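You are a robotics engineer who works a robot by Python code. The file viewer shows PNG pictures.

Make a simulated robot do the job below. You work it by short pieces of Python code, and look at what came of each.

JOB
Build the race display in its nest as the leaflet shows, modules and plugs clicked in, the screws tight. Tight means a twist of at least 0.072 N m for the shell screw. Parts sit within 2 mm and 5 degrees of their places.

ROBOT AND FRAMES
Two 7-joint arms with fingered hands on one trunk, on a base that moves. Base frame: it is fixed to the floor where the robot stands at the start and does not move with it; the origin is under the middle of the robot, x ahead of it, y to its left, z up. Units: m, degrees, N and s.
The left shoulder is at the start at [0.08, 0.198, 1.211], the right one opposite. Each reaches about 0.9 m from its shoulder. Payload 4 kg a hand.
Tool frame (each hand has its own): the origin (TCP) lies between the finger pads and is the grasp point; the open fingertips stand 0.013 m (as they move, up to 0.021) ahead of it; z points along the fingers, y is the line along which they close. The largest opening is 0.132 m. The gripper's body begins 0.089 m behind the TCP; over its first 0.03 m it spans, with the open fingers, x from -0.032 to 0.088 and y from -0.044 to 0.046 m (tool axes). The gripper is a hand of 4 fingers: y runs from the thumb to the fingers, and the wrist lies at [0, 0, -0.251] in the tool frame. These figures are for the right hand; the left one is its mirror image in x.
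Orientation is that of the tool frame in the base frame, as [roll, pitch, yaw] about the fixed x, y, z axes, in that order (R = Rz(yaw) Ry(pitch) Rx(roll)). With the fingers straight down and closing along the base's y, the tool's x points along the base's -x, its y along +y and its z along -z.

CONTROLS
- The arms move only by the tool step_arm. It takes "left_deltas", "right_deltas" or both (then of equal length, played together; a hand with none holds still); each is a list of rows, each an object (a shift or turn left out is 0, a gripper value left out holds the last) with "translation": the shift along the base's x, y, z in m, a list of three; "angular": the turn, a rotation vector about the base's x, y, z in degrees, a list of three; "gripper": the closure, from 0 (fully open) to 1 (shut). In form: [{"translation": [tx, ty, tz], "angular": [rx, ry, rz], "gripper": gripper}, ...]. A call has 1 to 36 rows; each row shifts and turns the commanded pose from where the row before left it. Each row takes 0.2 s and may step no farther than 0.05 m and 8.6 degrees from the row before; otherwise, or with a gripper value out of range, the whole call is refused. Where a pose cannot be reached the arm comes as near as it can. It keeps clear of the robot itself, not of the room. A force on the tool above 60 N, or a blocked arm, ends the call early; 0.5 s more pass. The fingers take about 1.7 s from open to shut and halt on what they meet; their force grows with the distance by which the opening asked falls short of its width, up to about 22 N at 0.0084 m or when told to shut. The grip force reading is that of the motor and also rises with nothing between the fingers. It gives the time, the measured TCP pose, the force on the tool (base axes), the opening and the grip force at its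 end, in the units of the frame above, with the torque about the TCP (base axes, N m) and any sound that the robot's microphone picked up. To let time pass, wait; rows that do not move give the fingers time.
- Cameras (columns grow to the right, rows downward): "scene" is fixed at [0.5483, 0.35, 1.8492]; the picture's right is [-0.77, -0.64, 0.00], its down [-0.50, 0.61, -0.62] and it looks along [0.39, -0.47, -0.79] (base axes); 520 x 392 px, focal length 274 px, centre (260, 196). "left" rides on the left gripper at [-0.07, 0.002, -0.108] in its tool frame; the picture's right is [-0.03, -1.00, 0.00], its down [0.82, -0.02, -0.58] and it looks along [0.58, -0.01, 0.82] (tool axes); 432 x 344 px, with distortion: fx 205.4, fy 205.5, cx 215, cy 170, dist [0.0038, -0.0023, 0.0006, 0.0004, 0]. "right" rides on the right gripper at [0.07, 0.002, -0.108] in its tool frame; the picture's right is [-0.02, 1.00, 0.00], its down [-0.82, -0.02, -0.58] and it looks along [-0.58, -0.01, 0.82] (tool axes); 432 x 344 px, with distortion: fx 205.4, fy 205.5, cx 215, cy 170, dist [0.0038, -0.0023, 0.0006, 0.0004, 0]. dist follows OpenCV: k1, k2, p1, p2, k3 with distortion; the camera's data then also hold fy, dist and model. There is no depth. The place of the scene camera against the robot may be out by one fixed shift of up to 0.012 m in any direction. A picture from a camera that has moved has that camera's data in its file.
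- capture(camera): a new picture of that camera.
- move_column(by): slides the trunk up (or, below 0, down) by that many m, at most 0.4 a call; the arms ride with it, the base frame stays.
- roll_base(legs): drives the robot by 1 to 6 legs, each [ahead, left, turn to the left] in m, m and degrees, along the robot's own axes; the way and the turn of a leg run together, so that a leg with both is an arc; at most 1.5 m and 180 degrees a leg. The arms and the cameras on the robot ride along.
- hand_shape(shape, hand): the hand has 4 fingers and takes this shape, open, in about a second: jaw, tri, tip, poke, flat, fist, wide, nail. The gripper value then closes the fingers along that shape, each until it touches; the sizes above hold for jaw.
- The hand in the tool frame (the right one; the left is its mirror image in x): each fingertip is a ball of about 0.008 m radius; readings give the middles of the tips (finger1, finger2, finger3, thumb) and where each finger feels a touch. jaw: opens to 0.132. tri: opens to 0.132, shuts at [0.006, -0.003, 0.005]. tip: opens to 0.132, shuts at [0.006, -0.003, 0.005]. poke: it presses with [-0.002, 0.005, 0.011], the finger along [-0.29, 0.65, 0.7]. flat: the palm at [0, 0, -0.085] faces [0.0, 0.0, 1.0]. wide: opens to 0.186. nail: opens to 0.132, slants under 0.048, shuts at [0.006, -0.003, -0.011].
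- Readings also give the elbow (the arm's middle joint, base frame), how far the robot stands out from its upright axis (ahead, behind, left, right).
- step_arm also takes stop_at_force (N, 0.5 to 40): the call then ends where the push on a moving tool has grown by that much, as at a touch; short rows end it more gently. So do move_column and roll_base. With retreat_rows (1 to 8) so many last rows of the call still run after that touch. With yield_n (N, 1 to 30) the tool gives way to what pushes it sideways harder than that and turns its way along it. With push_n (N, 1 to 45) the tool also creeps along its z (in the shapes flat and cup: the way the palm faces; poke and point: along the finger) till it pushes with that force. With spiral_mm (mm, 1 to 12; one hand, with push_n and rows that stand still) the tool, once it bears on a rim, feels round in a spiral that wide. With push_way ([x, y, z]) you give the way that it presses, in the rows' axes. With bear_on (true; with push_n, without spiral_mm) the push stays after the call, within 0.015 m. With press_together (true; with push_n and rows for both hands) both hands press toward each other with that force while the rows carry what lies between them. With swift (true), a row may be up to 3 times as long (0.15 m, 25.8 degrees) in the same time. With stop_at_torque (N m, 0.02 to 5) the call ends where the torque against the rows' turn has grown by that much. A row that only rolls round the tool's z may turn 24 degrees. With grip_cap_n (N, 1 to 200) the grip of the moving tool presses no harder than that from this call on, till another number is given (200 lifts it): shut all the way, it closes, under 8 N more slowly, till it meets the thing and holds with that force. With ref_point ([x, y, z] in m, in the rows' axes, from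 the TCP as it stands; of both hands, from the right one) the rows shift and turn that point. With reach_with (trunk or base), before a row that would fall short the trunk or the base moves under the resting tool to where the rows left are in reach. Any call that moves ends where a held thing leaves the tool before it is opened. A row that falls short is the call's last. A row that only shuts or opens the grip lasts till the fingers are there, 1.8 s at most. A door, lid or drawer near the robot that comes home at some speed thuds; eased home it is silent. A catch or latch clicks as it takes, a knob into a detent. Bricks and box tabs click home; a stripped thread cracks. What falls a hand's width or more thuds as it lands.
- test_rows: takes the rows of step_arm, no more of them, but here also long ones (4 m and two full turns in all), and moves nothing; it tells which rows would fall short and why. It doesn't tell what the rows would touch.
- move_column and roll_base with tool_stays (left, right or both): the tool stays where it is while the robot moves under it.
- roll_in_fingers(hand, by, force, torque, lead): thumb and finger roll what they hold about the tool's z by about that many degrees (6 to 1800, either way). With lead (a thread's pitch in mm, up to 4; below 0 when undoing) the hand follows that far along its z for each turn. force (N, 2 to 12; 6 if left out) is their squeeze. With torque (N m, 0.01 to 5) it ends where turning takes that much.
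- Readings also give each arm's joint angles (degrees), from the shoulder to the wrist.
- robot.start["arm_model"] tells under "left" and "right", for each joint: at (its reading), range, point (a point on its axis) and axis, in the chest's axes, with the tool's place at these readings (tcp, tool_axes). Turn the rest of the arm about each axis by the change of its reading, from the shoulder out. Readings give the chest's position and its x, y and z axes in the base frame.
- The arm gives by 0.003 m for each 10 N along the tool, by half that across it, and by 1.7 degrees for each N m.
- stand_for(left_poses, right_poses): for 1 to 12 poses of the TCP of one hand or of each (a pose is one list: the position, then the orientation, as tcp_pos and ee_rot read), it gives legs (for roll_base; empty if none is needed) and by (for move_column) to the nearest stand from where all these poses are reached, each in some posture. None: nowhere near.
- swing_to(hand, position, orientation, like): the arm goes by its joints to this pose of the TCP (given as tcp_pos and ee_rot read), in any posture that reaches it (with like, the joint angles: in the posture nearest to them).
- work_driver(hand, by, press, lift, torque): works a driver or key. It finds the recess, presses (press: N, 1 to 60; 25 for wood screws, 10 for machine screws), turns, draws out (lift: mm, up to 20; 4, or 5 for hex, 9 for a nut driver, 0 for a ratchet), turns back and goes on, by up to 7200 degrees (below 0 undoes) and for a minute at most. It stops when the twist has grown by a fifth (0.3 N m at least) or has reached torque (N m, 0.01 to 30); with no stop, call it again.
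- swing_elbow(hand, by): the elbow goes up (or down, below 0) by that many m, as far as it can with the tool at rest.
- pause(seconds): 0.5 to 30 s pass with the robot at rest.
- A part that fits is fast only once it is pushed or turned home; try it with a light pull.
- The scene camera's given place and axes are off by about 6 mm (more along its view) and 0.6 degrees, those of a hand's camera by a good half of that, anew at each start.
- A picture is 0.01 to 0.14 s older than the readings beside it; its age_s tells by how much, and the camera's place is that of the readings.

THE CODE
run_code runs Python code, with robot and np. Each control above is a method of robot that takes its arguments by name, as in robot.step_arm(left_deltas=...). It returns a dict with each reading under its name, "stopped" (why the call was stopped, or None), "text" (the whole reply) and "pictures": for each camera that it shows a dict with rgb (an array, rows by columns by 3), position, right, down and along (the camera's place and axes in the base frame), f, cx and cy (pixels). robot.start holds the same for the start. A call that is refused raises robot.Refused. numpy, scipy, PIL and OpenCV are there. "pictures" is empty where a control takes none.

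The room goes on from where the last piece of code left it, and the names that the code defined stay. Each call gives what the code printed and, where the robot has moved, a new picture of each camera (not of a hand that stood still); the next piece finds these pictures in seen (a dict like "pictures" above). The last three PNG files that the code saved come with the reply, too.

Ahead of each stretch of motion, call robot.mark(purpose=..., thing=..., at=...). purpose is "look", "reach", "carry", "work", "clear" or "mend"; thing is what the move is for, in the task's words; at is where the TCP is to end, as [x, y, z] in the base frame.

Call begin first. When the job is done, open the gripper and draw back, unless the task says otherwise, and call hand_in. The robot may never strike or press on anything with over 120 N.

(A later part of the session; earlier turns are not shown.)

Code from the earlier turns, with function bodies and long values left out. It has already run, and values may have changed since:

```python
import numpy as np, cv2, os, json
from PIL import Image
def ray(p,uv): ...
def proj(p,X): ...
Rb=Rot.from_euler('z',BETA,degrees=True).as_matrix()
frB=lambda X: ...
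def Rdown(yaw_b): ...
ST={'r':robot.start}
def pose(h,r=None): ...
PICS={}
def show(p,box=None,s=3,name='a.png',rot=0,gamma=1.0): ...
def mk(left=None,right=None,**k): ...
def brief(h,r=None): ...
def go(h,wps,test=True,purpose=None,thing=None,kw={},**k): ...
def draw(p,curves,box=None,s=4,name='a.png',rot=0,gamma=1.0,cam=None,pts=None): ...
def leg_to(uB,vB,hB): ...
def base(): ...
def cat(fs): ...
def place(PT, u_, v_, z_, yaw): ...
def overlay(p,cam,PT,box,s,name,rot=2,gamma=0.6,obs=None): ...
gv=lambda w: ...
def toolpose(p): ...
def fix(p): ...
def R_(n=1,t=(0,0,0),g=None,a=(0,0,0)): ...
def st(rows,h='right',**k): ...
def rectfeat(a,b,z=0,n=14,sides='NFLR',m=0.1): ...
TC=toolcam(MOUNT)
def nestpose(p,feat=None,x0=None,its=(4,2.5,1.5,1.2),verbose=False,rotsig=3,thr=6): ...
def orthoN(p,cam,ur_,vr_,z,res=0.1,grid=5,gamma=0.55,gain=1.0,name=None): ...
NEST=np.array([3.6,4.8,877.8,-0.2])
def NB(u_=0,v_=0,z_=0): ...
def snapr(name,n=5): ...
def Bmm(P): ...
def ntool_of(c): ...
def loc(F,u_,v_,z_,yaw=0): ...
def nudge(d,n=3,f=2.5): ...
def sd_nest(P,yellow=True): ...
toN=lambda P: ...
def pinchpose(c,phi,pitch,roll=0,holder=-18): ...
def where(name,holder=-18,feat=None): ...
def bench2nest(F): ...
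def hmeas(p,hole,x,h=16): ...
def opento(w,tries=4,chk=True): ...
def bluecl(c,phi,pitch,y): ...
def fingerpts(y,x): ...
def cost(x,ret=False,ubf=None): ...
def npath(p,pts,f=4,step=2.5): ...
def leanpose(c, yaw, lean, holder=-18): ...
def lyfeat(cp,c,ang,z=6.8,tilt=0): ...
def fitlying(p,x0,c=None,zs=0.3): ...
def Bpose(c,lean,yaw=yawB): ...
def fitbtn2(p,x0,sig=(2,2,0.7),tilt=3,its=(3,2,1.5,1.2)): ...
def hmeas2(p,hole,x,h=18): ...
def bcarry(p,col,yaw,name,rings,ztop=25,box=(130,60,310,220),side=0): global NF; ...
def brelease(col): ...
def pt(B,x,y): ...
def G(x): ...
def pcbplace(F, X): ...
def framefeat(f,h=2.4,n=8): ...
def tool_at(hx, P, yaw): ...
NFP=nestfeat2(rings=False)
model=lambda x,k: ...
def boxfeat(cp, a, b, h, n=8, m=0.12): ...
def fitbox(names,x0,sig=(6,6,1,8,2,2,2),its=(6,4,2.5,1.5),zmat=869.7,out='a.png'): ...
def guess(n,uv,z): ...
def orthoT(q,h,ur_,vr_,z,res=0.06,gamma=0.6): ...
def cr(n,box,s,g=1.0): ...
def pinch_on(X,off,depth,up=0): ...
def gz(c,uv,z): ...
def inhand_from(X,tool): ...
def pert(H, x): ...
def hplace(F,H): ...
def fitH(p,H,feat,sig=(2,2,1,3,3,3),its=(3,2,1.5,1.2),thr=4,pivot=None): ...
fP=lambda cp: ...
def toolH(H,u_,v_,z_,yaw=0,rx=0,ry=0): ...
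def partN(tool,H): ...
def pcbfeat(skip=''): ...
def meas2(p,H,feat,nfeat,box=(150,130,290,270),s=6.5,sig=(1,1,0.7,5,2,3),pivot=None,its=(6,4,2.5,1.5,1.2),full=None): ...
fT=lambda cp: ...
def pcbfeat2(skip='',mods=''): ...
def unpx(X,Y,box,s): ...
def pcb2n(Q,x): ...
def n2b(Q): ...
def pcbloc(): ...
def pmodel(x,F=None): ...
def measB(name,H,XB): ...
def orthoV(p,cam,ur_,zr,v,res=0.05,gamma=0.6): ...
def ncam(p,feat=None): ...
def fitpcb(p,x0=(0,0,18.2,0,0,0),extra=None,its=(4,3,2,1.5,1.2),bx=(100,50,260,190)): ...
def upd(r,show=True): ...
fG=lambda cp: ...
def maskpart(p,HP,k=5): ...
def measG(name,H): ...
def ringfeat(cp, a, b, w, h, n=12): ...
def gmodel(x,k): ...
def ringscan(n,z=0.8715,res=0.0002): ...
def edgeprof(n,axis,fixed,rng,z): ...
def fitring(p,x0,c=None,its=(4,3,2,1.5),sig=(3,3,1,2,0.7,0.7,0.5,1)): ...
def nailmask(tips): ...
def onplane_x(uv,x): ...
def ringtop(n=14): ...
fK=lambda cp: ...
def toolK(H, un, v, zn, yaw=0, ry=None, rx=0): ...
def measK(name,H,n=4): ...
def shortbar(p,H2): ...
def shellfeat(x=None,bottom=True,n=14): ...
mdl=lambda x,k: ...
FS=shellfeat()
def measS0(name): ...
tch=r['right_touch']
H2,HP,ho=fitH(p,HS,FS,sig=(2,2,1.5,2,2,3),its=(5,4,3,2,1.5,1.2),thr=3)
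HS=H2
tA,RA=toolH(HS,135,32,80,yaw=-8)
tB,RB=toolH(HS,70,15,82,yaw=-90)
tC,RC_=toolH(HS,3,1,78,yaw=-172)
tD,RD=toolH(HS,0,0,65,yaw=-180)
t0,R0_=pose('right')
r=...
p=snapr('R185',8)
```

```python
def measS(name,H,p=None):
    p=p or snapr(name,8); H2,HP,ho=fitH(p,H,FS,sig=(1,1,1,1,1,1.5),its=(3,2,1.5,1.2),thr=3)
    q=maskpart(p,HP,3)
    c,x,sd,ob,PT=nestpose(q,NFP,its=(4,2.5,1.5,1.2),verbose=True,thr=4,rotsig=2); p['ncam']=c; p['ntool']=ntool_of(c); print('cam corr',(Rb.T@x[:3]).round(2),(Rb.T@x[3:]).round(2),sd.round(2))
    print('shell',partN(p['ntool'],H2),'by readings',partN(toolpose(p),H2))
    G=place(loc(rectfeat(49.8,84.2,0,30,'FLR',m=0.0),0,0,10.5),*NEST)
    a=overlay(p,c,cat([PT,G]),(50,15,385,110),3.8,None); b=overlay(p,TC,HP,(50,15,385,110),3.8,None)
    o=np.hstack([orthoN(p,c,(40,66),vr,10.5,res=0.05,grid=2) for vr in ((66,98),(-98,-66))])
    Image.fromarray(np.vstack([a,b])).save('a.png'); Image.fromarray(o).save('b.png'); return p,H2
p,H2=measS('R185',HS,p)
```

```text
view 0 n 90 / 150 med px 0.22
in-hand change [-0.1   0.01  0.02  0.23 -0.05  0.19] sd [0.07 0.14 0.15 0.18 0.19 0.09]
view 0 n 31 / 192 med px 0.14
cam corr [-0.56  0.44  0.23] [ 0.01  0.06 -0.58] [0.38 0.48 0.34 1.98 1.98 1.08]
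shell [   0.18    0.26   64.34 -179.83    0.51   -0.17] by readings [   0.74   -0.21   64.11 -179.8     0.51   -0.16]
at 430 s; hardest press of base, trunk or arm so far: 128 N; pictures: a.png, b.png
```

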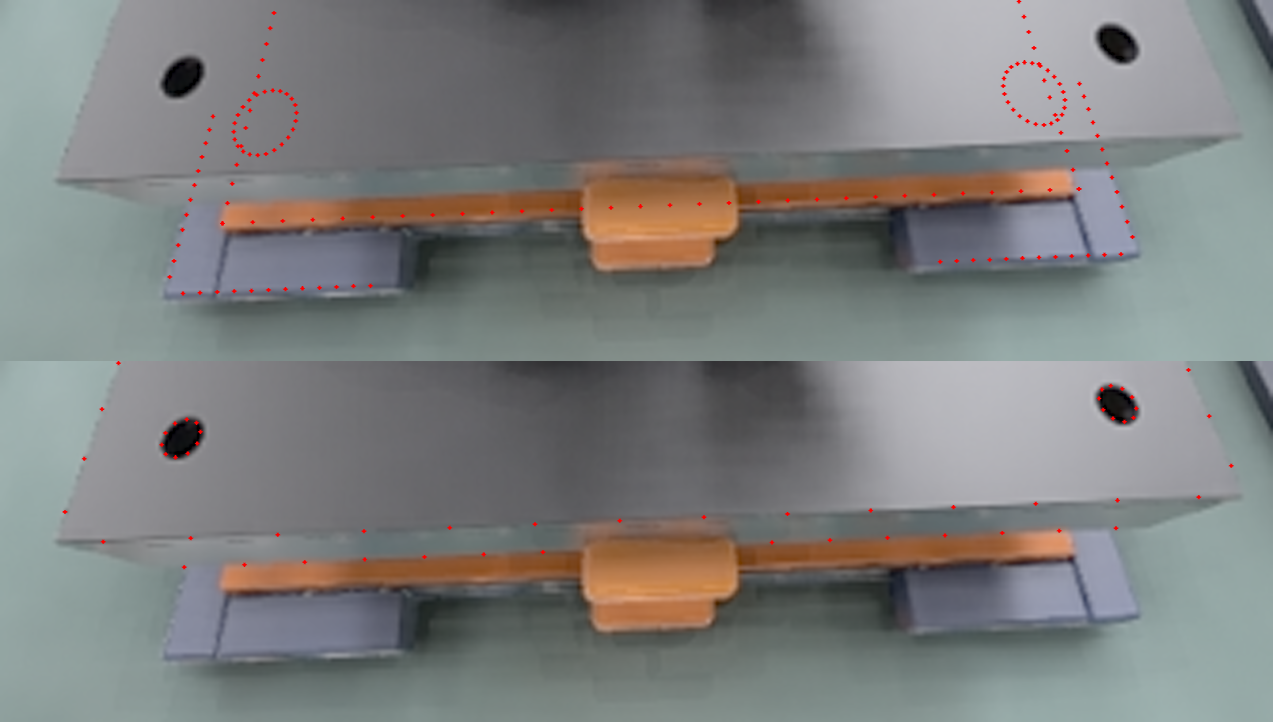

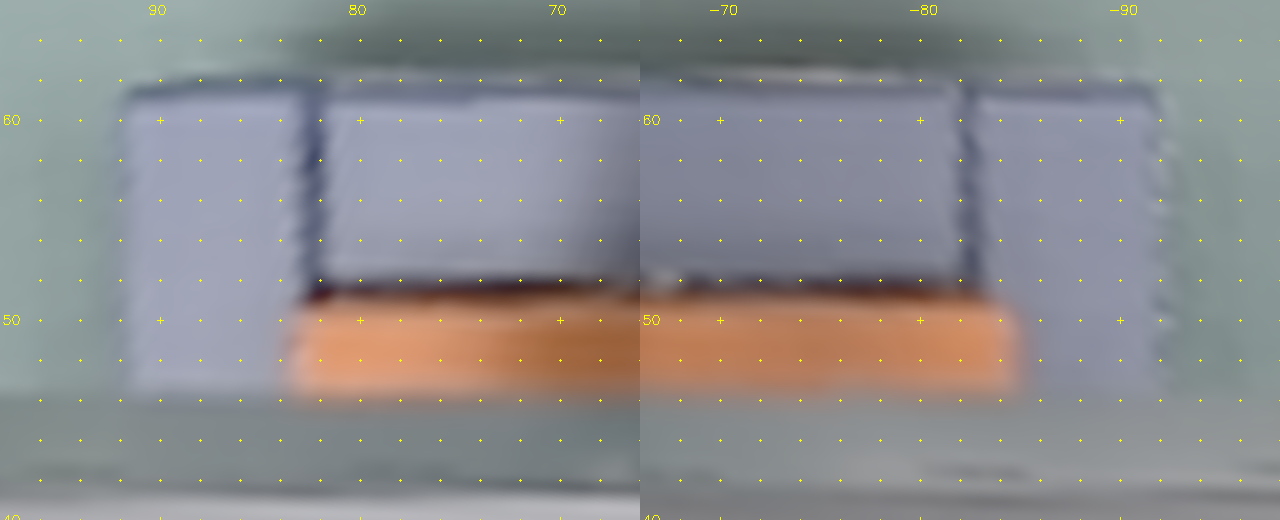

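```python
HS=H2
t2,R2_=toolH(HS,0,0,42,yaw=-180)
r=go('right',[(t2,R2_)],start=p['ntool'],vmax=0.008,wmax=1,kw=dict(stop_at_force=3))
p,H2=measS('R186',HS)
```

```text
right B [0.003  0.0033 0.932 ] yaw,tx,ty [179.4   0.3   0.5] F [0.5, -0.1, -0.9] T [-0.03, 0.0, -0.02] open 0.0249 grip 12.4 q [-26.2, -15.2, 92.7, 13.1, 36.2, -110.4, 152.3]
  > right_touch: [[0.0186, 0.0133, 0.0055], [-0.0178, 0.0136, 0.0044], [-0.0177, -0.0143, 0.0054], [0.0181, -0.014, 0.0046]]
  > right joints allow a turn about the tool's z of: [20.0, -350.0]
  > hardest press of base, trunk or arm so far: 128 N
  > stops so far: 3
view 0 n 84 / 150 med px 0.29
in-hand change [-0.02  0.02 -0.09  0.03  0.41  0.04] sd [0.08 0.14 0.15 0.19 0.22 0.11]
view 0 n 30 / 192 med px 0.16
cam corr [0.47 1.26 0.95] [ 0.11 -0.02 -0.22] [0.33 0.46 0.31 1.98 1.99 0.97]
shell [   0.82   -0.28   41.64 -179.79    0.35    0.49] by readings [   0.35   -1.58   40.69 -179.78    0.36    0.49]
at 432 s; hardest press of base, trunk or arm so far: 128 N; pictures: scene, right, a.png, b.png
```

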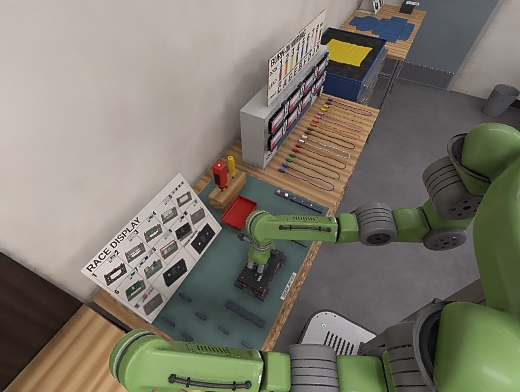

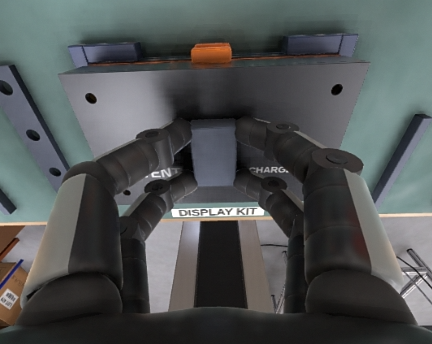

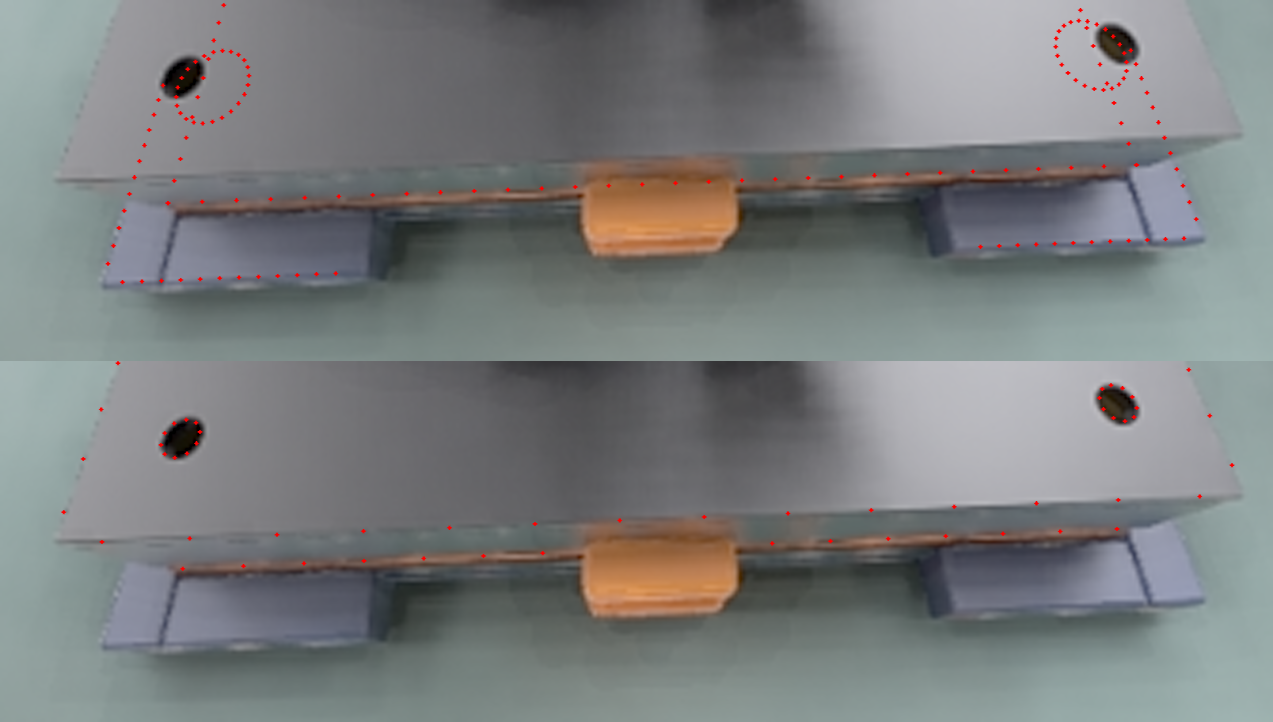

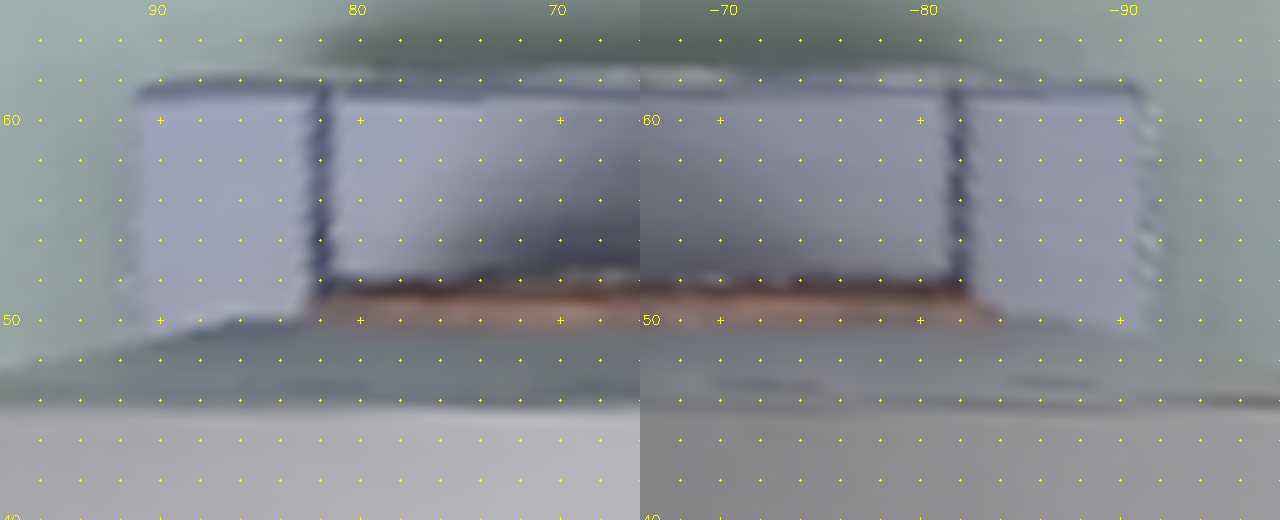

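```python
r=st(R_(1,[-0.0004,0.0001,-0.0008])+R_(7,[0,0,-0.001]),stop_at_force=4)
p,H2=measS('R187',HS)
```

```text
STOPPED: stopped in row 8 (right hand): the force on the tool changed by as much as was asked; the commanded pose now lies on the row's line, as far along as the tool got
right B [0.003  0.0054 0.9295] yaw,tx,ty [179.4   0.7   0.5] F [0.4, -0.9, 0.4] T [-0.04, -0.1, 0.01] open 0.0246 grip 11.4 q [-26.0, -15.1, 91.9, 13.9, 36.7, -110.5, 152.3]
  > right_touch: [[0.018, 0.0134, 0.0071], [-0.018, 0.0143, 0.0047], [-0.0183, -0.0142, 0.0044], [0.0189, -0.0141, 0.0048]]
  > right joints allow a turn about the tool's z of: [20.0, -350.0]
  > hardest press of base, trunk or arm so far: 128 N
  > stops so far: 3
  > stopped in row 8 (right hand): the force on the tool changed by as much as was asked; the commanded pose now lies on the row's line, as far along as the tool got
  tips [[0.0178, 0.019, 0.0053], [-0.0184, 0.0186, 0.0038], [-0.0176, -0.0181, 0.0052], [0.0191, -0.0193, 0.0043]]
view 0 n 90 / 150 med px 0.21
in-hand change [ 0.05 -0.1  -0.17  0.14 -0.06 -0.14] sd [0.07 0.14 0.16 0.19 0.19 0.08]
view 0 n 31 / 192 med px 0.13
cam corr [0.33 0.18 0.4 ] [-0.02 -0.03 -0.6 ] [0.32 0.45 0.27 1.98 1.99 0.92]
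shell [   1.12    0.35   38.21 -179.99    0.12   -0.09] by readings [   0.79    0.12   37.81 -179.95    0.12   -0.09]
at 434 s; hardest press of base, trunk or arm so far: 128 N; pictures: scene, right, a.png, b.png
```

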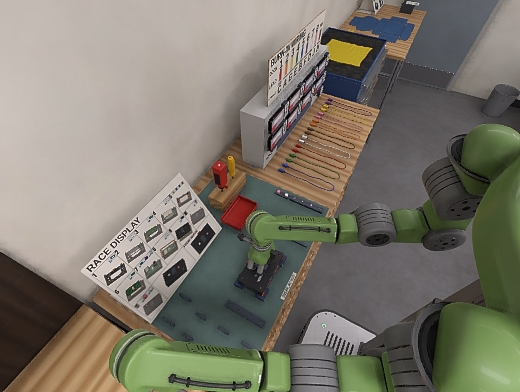

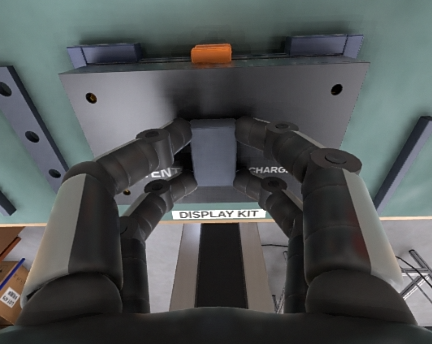

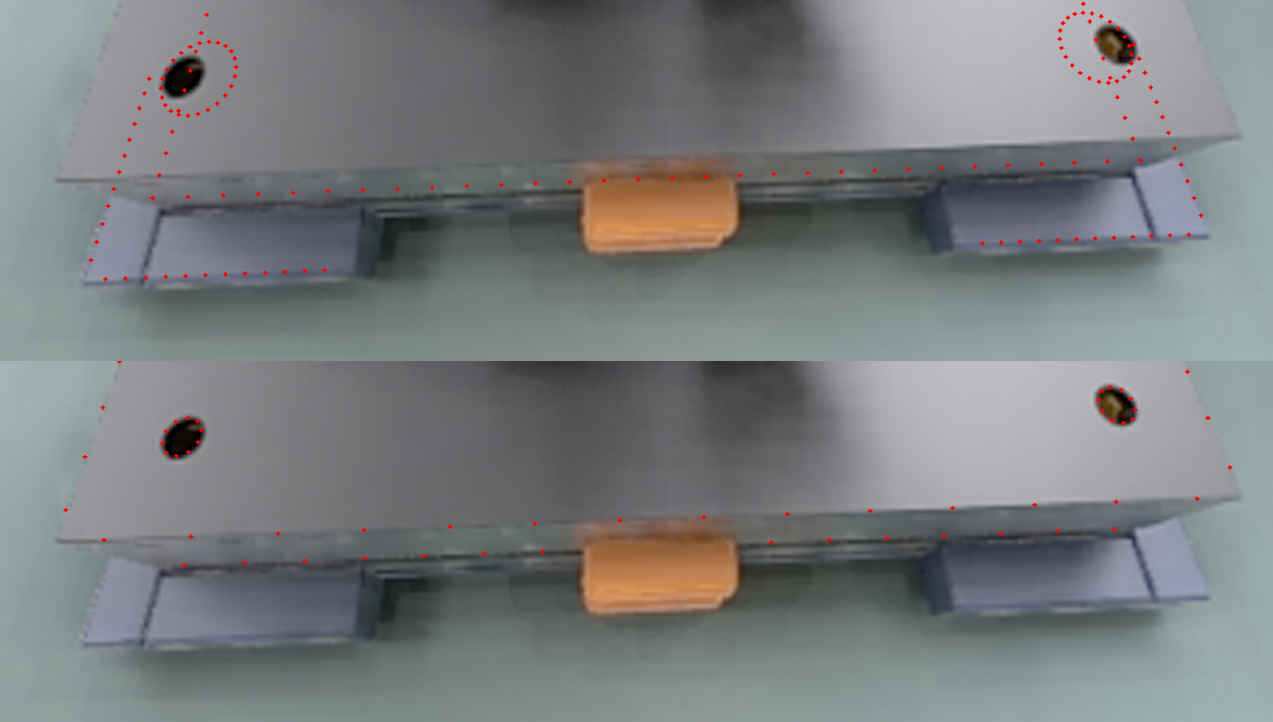

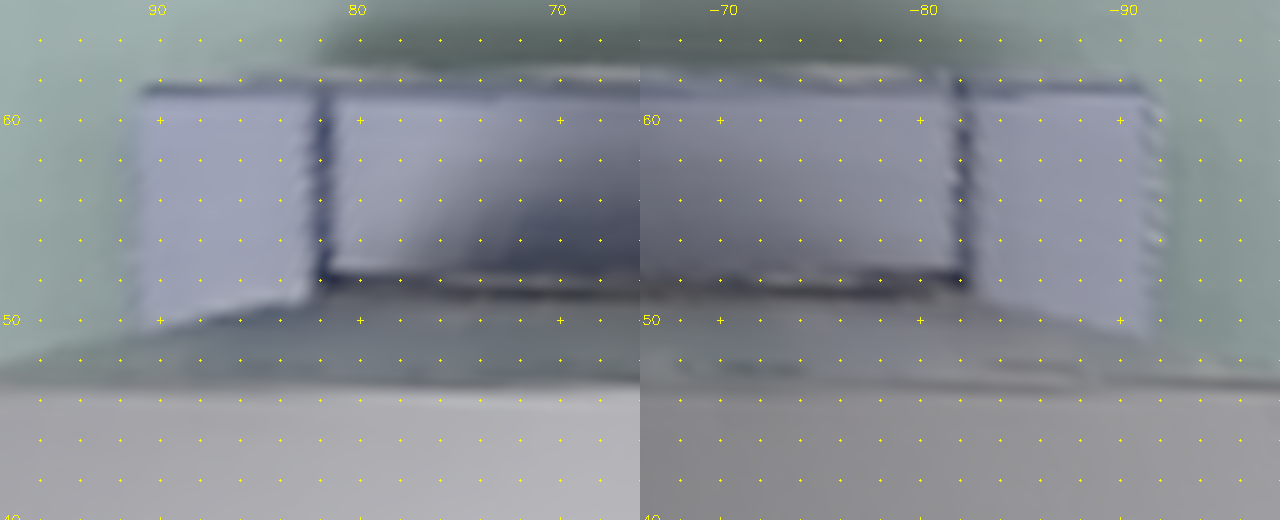

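```python
robot.mark(purpose='work',thing='back shell',at=[float(x) for x in pose('right')[0]-[0,0,0.001]])
r=st(R_(1,[-0.0004,-0.0001,0.0002])+R_(2,[-0.0005,-0.0001,0]),stop_at_force=5)
p,H2=measS('R188',HS)
r=st(R_(4),push_n=5)
p,H2=measS('R189',HS)
```

```text
right B [0.0028 0.0049 0.9294] yaw,tx,ty [179.4   0.7   0.4] F [1.1, 0.5, 0.6] T [-0.01, -0.16, -0.02] open 0.0246 grip 12.1 q [-26.1, -15.9, 91.6, 16.2, 37.3, -112.0, 153.1]
  > right_touch: [[0.0194, 0.0152, 0.0075], [-0.0167, 0.0146, 0.004], [-0.0181, -0.0144, 0.0048], [0.0187, -0.014, 0.0043]]
  > right joints allow a turn about the tool's z of: [20.0, -350.0]
  > hardest press of base, trunk or arm so far: 128 N
  > stops so far: 3
  tips [[0.0178, 0.019, 0.0053], [-0.0184, 0.0186, 0.0038], [-0.0176, -0.0181, 0.0052], [0.0191, -0.0193, 0.0043]]
view 0 n 88 / 150 med px 0.31
in-hand change [-0.14 -0.2  -0.29  0.19  0.65 -0.08] sd [0.08 0.13 0.17 0.18 0.23 0.09]
view 0 n 32 / 192 med px 0.07
cam corr [-0.27  0.59  0.78] [ 0.03  0.02 -0.47] [0.32 0.44 0.25 1.98 1.99 0.89]
shell [  -0.28    0.13   37.63 -179.91    0.15    0.75] by readings [  -0.01   -0.5    36.85 -179.88    0.16    0.75]
right B [0.0018 0.0042 0.9295] yaw,tx,ty [179.4   0.7   0.4] F [2.4, 0.0, 3.7] T [0.01, -0.12, 0.01] open 0.0235 grip 12.2 q [-26.1, -16.0, 91.5, 16.2, 37.3, -111.8, 153.0]
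  > left_mean force: [-0.08, 0.5, 0.16]
  > right_mean force: [0.81, 0.32, 2.79]
  > right_touch: [[0.0181, 0.0134, 0.0068], [-0.0178, 0.0141, 0.0035], [-0.0178, -0.0136, 0.0048], [0.0195, -0.0152, 0.0037]]
  > right joints allow a turn about the tool's z of: [20.0, -350.0]
  > hardest press of base, trunk or arm so far: 128 N
  > stops so far: 3
  tips [[0.0182, 0.0164, 0.005], [-0.0187, 0.017, 0.0039], [-0.0183, -0.0182, 0.0048], [0.02, -0.0176, 0.0041]]
view 0 n 86 / 150 med px 0.37
in-hand change [-0.17 -0.4  -0.01  0.18  0.72 -0.08] sd [0.08 0.14 0.18 0.2  0.24 0.09]
view 0 n 32 / 192 med px 0.14
cam corr [0.4  0.47 0.73] [ 0.02 -0.04 -0.57] [0.32 0.45 0.27 1.98 1.99 0.9 ]
shell [  -0.74    0.38   37.65 -179.94    0.12    0.77] by readings [  -1.15   -0.14   36.92 -179.9     0.13    0.77]
at 435 s; hardest press of base, trunk or arm so far: 128 N; pictures: scene, a.png, b.png
```

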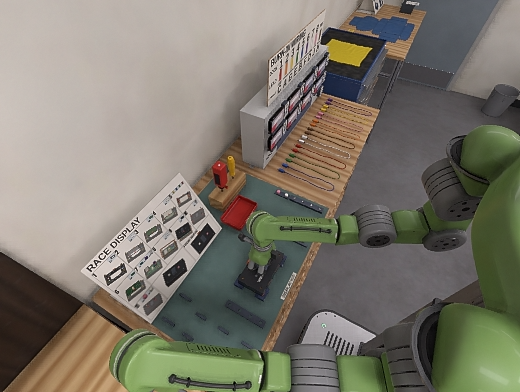

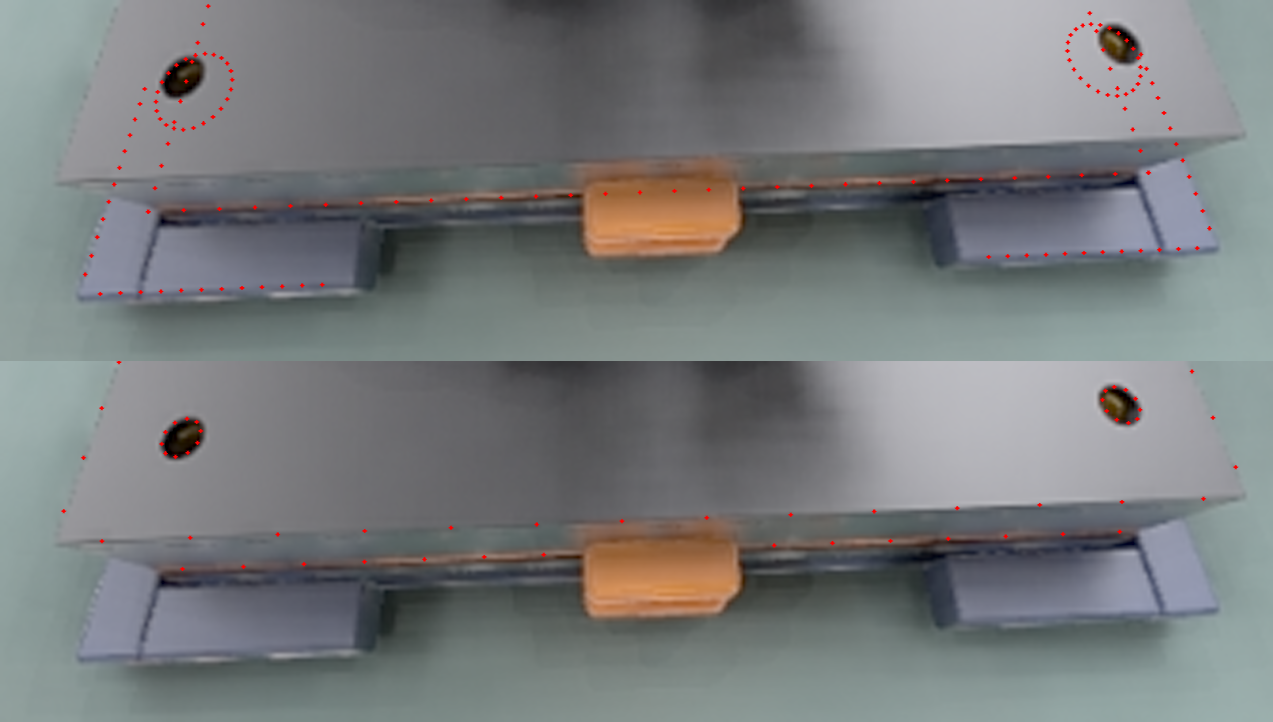

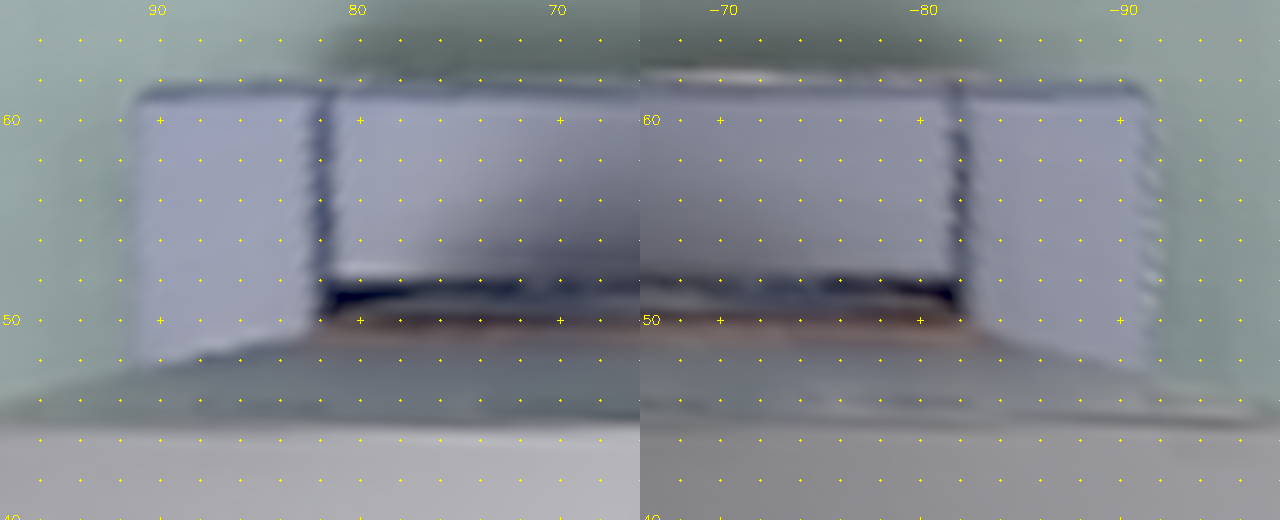

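```python
robot.mark(purpose='clear',thing='back shell',at=[float(x) for x in pose('right')[0]+[0,0,0.05]])
r=opento(0.04)
p,H2=measS('R190',HS)
show(p,(50,15,385,230),3.8,'c.png',rot=2,gamma=0.6)
```

```text
pairs open 41.9 38.8 touch [[0.0229, 0.0288, 0.0137], None, None, None]
view 0 n 103 / 150 med px 0.36
in-hand change [-0.39 -0.63 -0.18  0.14  0.68 -0.07] sd [0.08 0.1  0.15 0.17 0.19 0.1 ]
view 0 n 31 / 192 med px 0.13
cam corr [0.31 0.77 0.38] [ 0.05 -0.04 -0.49] [0.32 0.44 0.24 1.98 1.99 0.94]
shell [  -0.6     0.4    37.87 -179.89    0.03    0.57] by readings [  -0.91   -0.41   37.49 -179.86    0.03    0.57]
at 437 s; hardest press of base, trunk or arm so far: 128 N; pictures: scene, right, a.png, b.png, c.png
```

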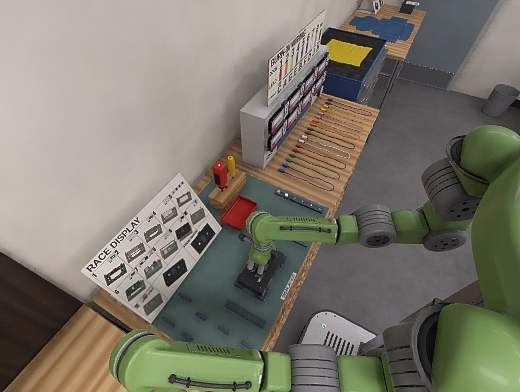

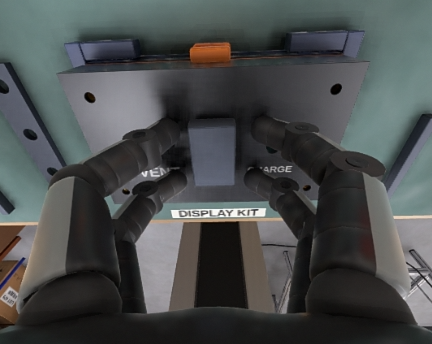

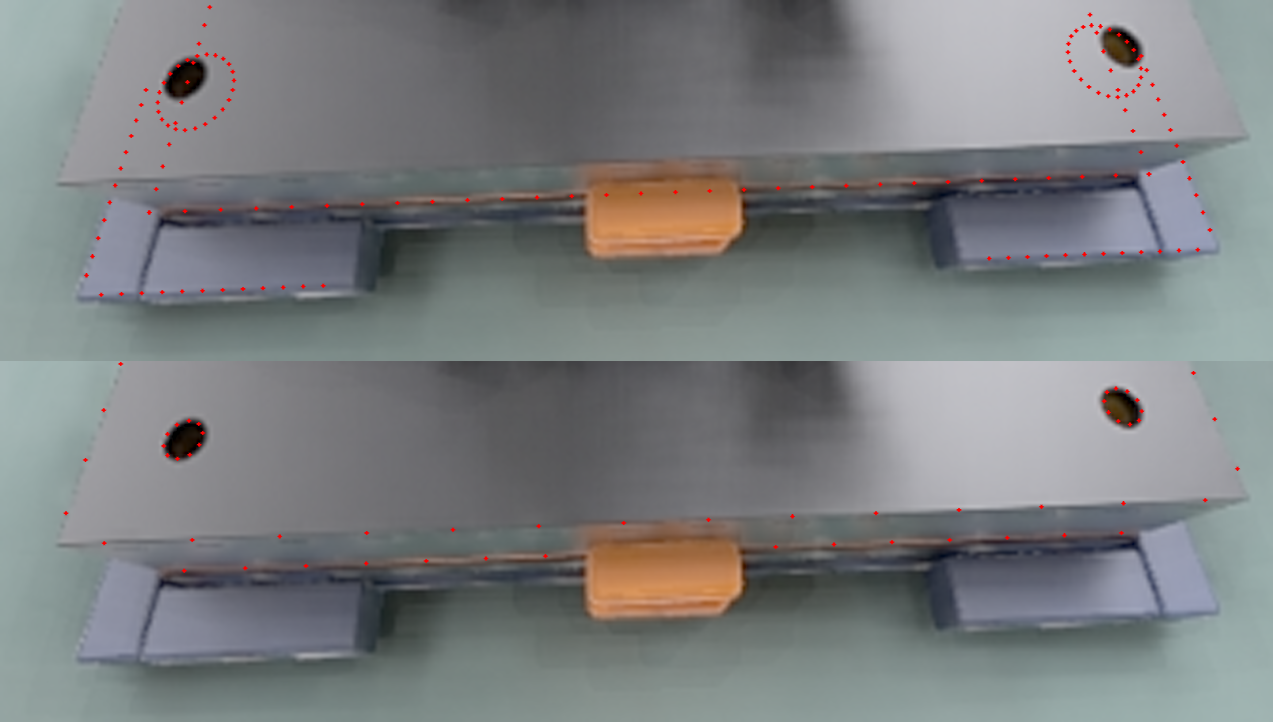

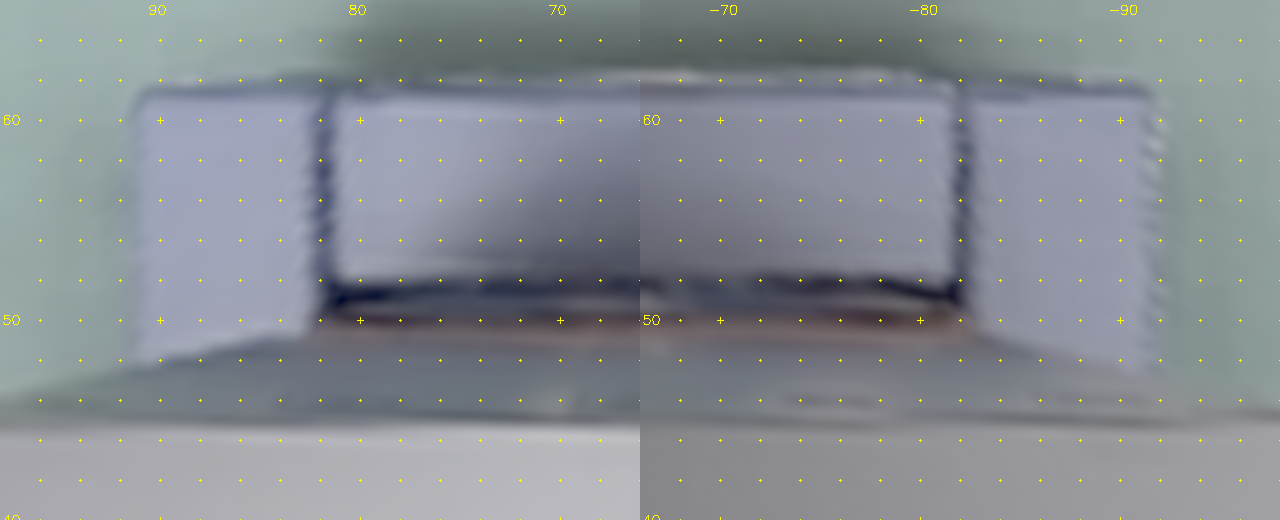

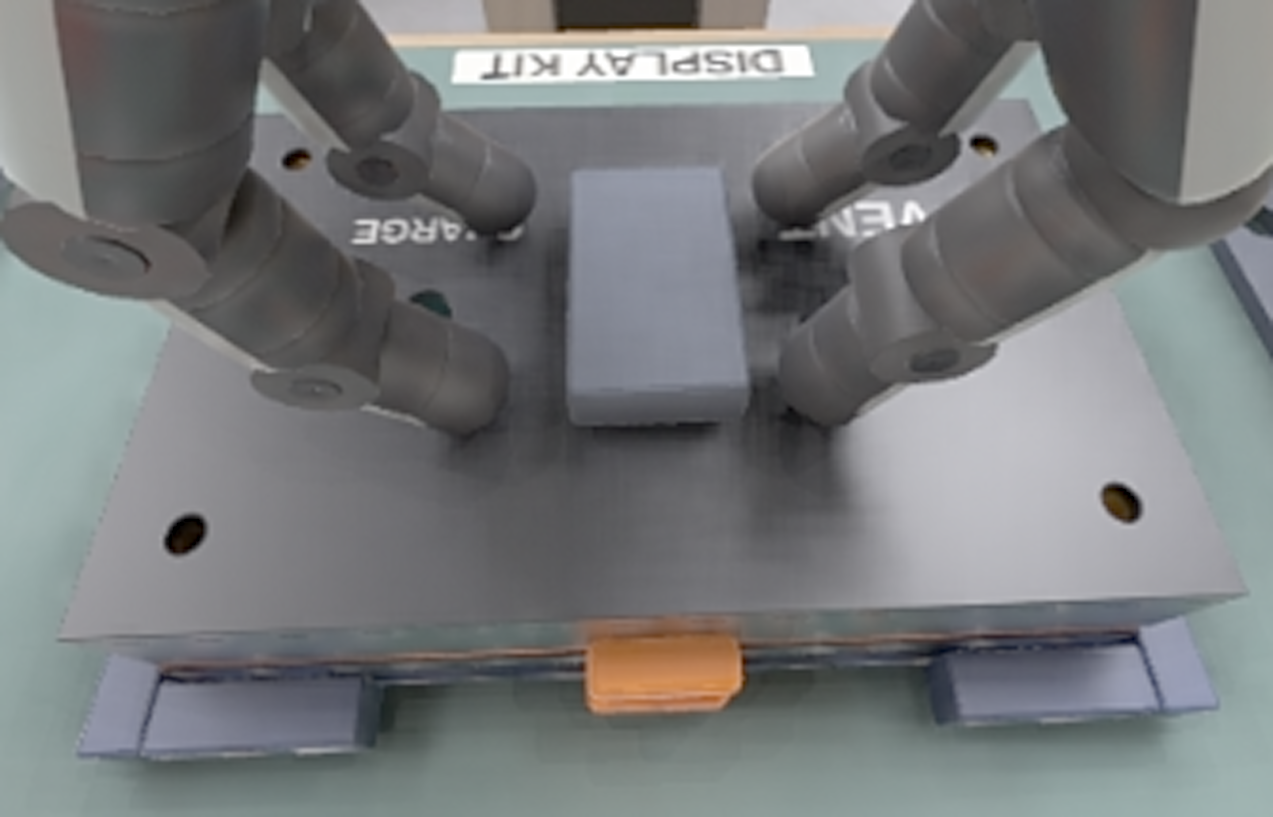

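```python
XSH=partN(p['ntool'],H2)
a=np.rot90(draw(PICS['R1'],[],(180,150,330,300),4,None,0,0.8),2); b=draw(PICS['R127'],[],(0,0,150,150),4,None,0,0.8)
Image.fromarray(np.hstack([a,b])).save('a.png')
show(PICS['R127'],(235,0,415,40),7,'b.png',gamma=0.8)
ps=robot.capture(camera='scene')['pictures']['scene']; show(ps,(195,145,335,225),9,'c.png',gamma=0.8)
A=robot.start['arm_model']['right']
for k,v in A.items(): print(k,v)
print(ST['r']['stands out'],ST['r']['right_elbow'],ST['r']['trunk travel left (down, up)'])
```

```text
at [7.25, 20.92, 85.24, 10.5, 69.01, -158.3, -28.26]
range [[-107.0, 107.0], [-66.0, 124.0], [-26.0, 95.0], [2.0, 147.0], [-164.0, 164.0], [-164.0, 164.0], [-172.0, 172.0]]
point [[0.0761, -0.1972, 0.1005], [0.0764, -0.1973, 0.0004], [0.1364, -0.2049, -0.1563], [0.2862, -0.2239, -0.0745], [0.3888, -0.237, -0.0626], [0.5724, -0.2603, 0.0311], [0.5728, -0.2604, -0.0389]]
axis [[0.0029, -0.0002, -1.0], [-0.1262, -0.992, -0.0002], [-0.1262, -0.992, -0.0002], [-0.1262, -0.992, -0.0002], [0.8852, -0.1126, 0.4514], [0.7656, -0.41, -0.4957], [0.0054, -0.0008, -1.0]]
slides [False, False, False, False, False, False, False]
tcp [0.5738, -0.2606, -0.2202]
tool_axes [[-1.0, -0.0005, -0.0054], [-0.0005, 1.0, -0.0008], [0.0054, -0.0008, -1.0]]
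[0.564, 0.275, 0.492, 0.288] [0.5679, -0.153, 1.2093] [-0.786, 0.054]
at 437 s; hardest press of base, trunk or arm so far: 128 N; pictures: a.png, b.png, c.png
```

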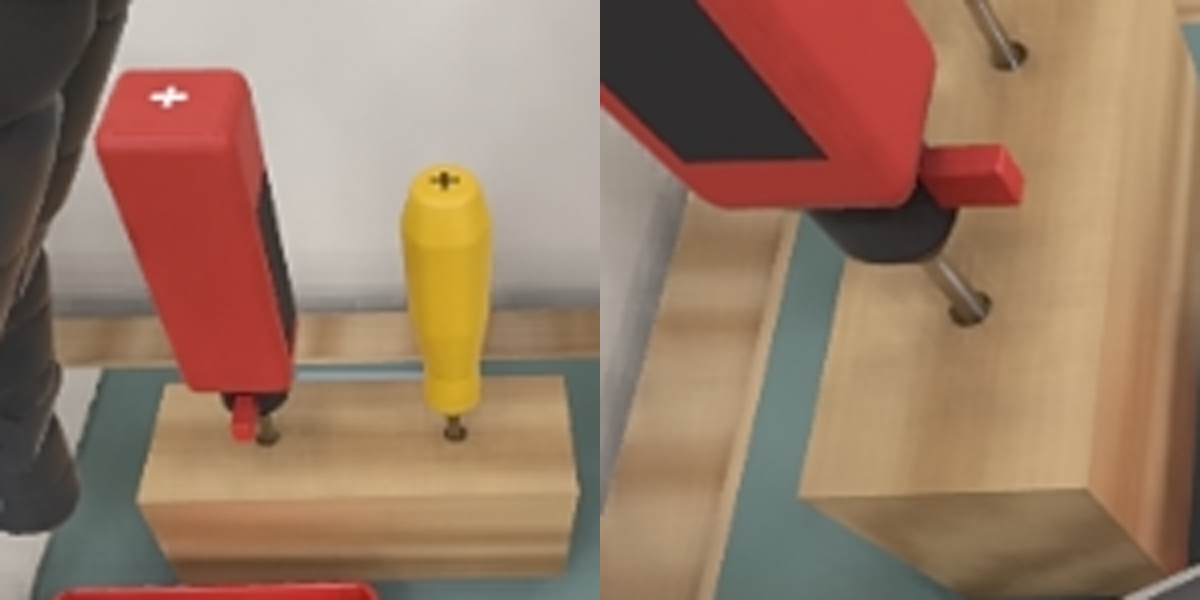

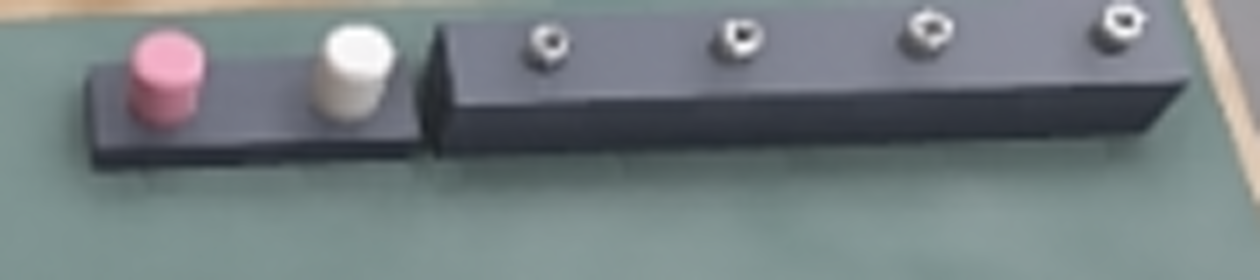

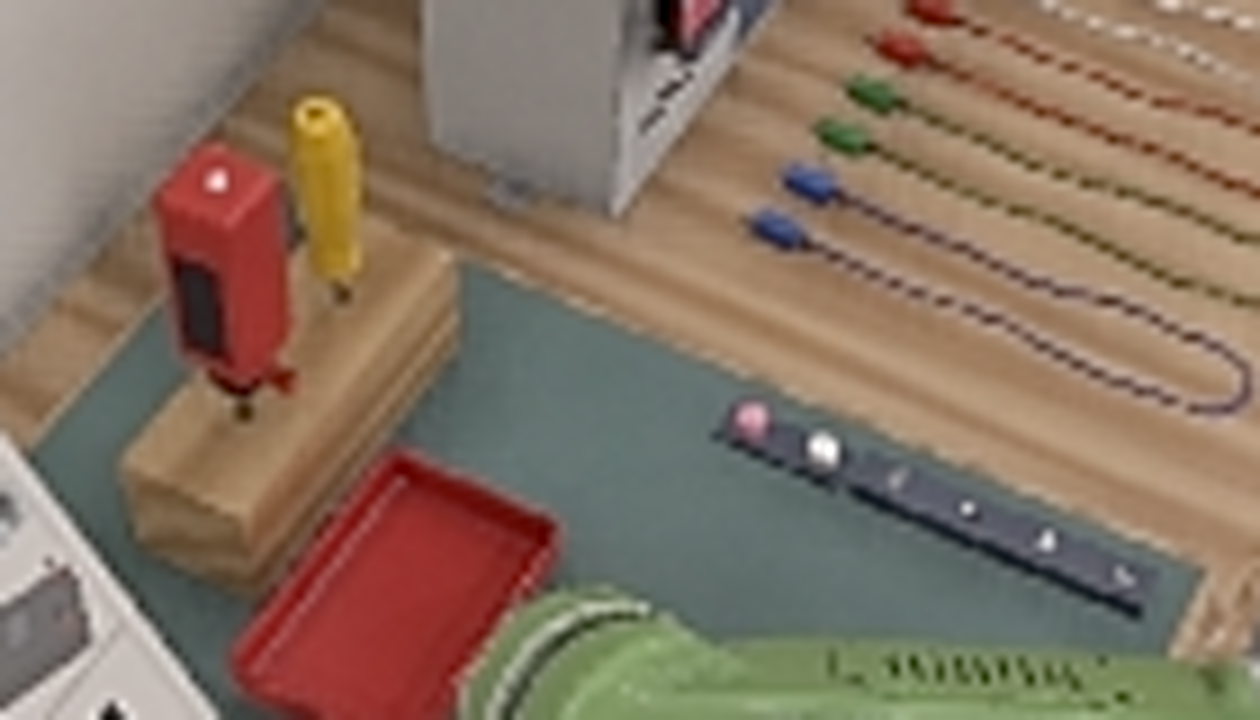

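```python
def tri2(obs):
    A=np.zeros((3,3)); b=np.zeros(3)
    for c,uv in obs:
        d=ray(c,np.array(uv,float))[0]; d=d/np.linalg.norm(d); M=np.eye(3)-np.outer(d,d); A+=M; b+=M@c['position']
    P=np.linalg.solve(A,b); return Bmm(P).round(1),[round(float(np.linalg.norm(proj(c,P[None])[0]-uv)),1) for c,uv in obs]
c1=fix(PICS['R1']); c127=fix(PICS['R127'])
u1=lambda X,Y:unpx(X,Y,(180,150,330,300),4); u2=lambda X,Y:np.array([(X-600+.5)/4-.5,(Y+.5)/4-.5]); us=lambda X,Y:np.array([195+(X+.5)/9-.5,145+(Y+.5)/9-.5])
print('hole',tri2([(c1,u1(268,436)),(c127,u2(970,309))]),'yellow hole',tri2([(c1,u1(456,433)),(c127,u2(1010,55))]))
print('bar end top',tri2([(c1,u1(243,420)),(c127,u2(1005,160))]))
print('top',tri2([(c1,u1(169,97)),(ps,us(217,180))]),'hole scene',tri2([(c1,u1(268,436)),(ps,us(244,410))]))
for nm,uv,z in (('tl',(128,70),1.097),('tr',(243,70),1.097),('fl',(103,135),1.097),('fr',(245,135),1.097)): print(nm,guess('R1',u1(*uv),z).round(1))
for z in (0.972,0.98): print('bottom',guess('R1',u1(190,391),z).round(1),guess('R1',u1(290,391),z).round(1),guess('R127',u2(715,205),z).round(1),guess('R127',u2(915,200),z).round(1))
u3=lambda X,Y:np.array([235+(X+.5)/7-.5,(Y+.5)/7-.5])
print('holder corner',guess('R127',u3(436,157),0.8697).round(1),guess('R127',u3(1143,133),0.8697).round(1))
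for z in (0.885,0.89,0.895): print(z,'top corner',guess('R127',u3(455,107),z).round(1),[guess('R127',u3(*uv),z).round(1).tolist() for uv in ((549,42),(741,36),(932,28),(1124,21))])
for z in (0.885,0.89): print(z,'plugs',[guess('R127',u3(*uv),z).round(1).tolist() for uv in ((169,58),(360,52))])
```

```text
hole (array([ 306.7, -203.8,  939.2]), [72.0, 15.5]) yellow hole (array([ 306. , -289. ,  939.1]), [24.2, 89.1])
bar end top (array([ 276.3, -205.3,  981.5]), [74.3, 59.4])
top (array([ 295.8, -208.1, 1099.8]), [11.8, 54.2]) hole scene (array([ 300.8, -205.9,  946.2]), [71.9, 31.6])
tl [ 315.8 -191.3 1097. ]
tr [ 314.6 -226.  1097. ]
fl [ 280.4 -191.5 1097. ]
fr [ 279.1 -230.9 1097. ]
bottom [ 303.6 -178.   972. ] [ 302.3 -219.8  972. ] [ 344.  -205.5  972. ] [ 299.7 -204.7  972. ]
bottom [ 295.9 -181.4  980. ] [ 294.6 -221.8  980. ] [ 335. -197.  980.] [ 293.2 -196.3  980. ]
holder corner [  51.7 -349.6  869.7] [-102.1 -349.2  869.7]
0.885 top corner [  54.1 -344.3  885. ] [[32.1, -361.1, 885.0], [-8.2, -360.7, 885.0], [-48.3, -361.0, 885.0], [-88.5, -361.2, 885.0]]
0.89 top corner [  56.9 -338.   890. ] [[35.3, -354.4, 890.0], [-4.0, -354.1, 890.0], [-43.3, -354.4, 890.0], [-82.7, -354.5, 890.0]]
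0.895 top corner [  59.6 -331.7  895. ] [[38.6, -347.7, 895.0], [0.1, -347.4, 895.0], [-38.3, -347.7, 895.0], [-76.8, -347.8, 895.0]]
0.885 plugs [[112.0, -360.7, 885.0], [71.9, -360.3, 885.0]]
0.89 plugs [[113.5, -354.0, 890.0], [74.2, -353.6, 890.0]]
at 437 s; hardest press of base, trunk or arm so far: 128 N; pictures: none, as the robot has not moved
```

```python
t0,R0_=pose('right')
r=go('right',[(t0+[0,0,0.03],R0_),(frB([0.03,-0.01,1.02]),Rdown(-150),gv(0.065))],purpose='clear',thing='back shell')
pD=frB([0.297,-0.208,1.125])
robot.mark(purpose='reach',thing='electric screwdriver',at=[float(x) for x in frB([0.3,-0.207,1.02])])
pa=snapr('R191',4)
lg=leg_to(-0.435,-0.08,15); print(lg)
r=upd(robot.roll_base(legs=[lg])); base(); brief('right')
wps=[(frB([0.17,-0.12,1.125]),Rdown(-110)),(frB([0.26,-0.19,1.14]),Rdown(-90)),(pD,Rdown(-90))]
print(robot.test_rows(**mk(right=wps+[(frB([0.3,-0.207,1.015]),Rdown(-90))]))['text'])
pb=snapr('R192',4)
Image.fromarray(np.hstack([np.rot90(draw(q,[],(0,0,432,344),1.5,None,0,0.6),2) for q in (pa,pb)])).save('a.png')
```

```text
right B [ 0.0289 -0.008   1.0176] yaw,tx,ty [-150.1    0.3   -0.3] F [0.6, -0.6, -0.7] T [0.03, -0.03, 0.02] open 0.0642 grip 0.0 q [-23.4, -8.7, 95.3, 17.0, 46.8, -129.6, 130.2]
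  > right joints allow a turn about the tool's z of: [40.0, -330.0]
  > hardest press of base, trunk or arm so far: 128 N
  > stops so far: 3
[0.020740987569863756, -0.08912712066740189, 15.300000000000002]
base B [-0.4355 -0.0747] head 15.0 R shoulder [-0.306  -0.2436  1.3729]
right B [0.049  0.0367 1.0173] yaw,tx,ty [-135.     0.1   -0.1] F [0.5, -0.6, -0.7] T [-0.02, 0.02, -0.02] open 0.0642 grip 0.0 q [-23.5, -8.5, 95.2, 16.8, 46.8, -129.6, 130.3]
every row is in reach
right fingertips at the last pose, as now bent (base frame): [[1.179, -0.088, 1.008], [1.186, -0.123, 1.009], [1.108, -0.139, 1.009], [1.101, -0.103, 1.009]]
at 441 s; hardest press of base, trunk or arm so far: 128 N; pictures: scene, right, left, a.png
```

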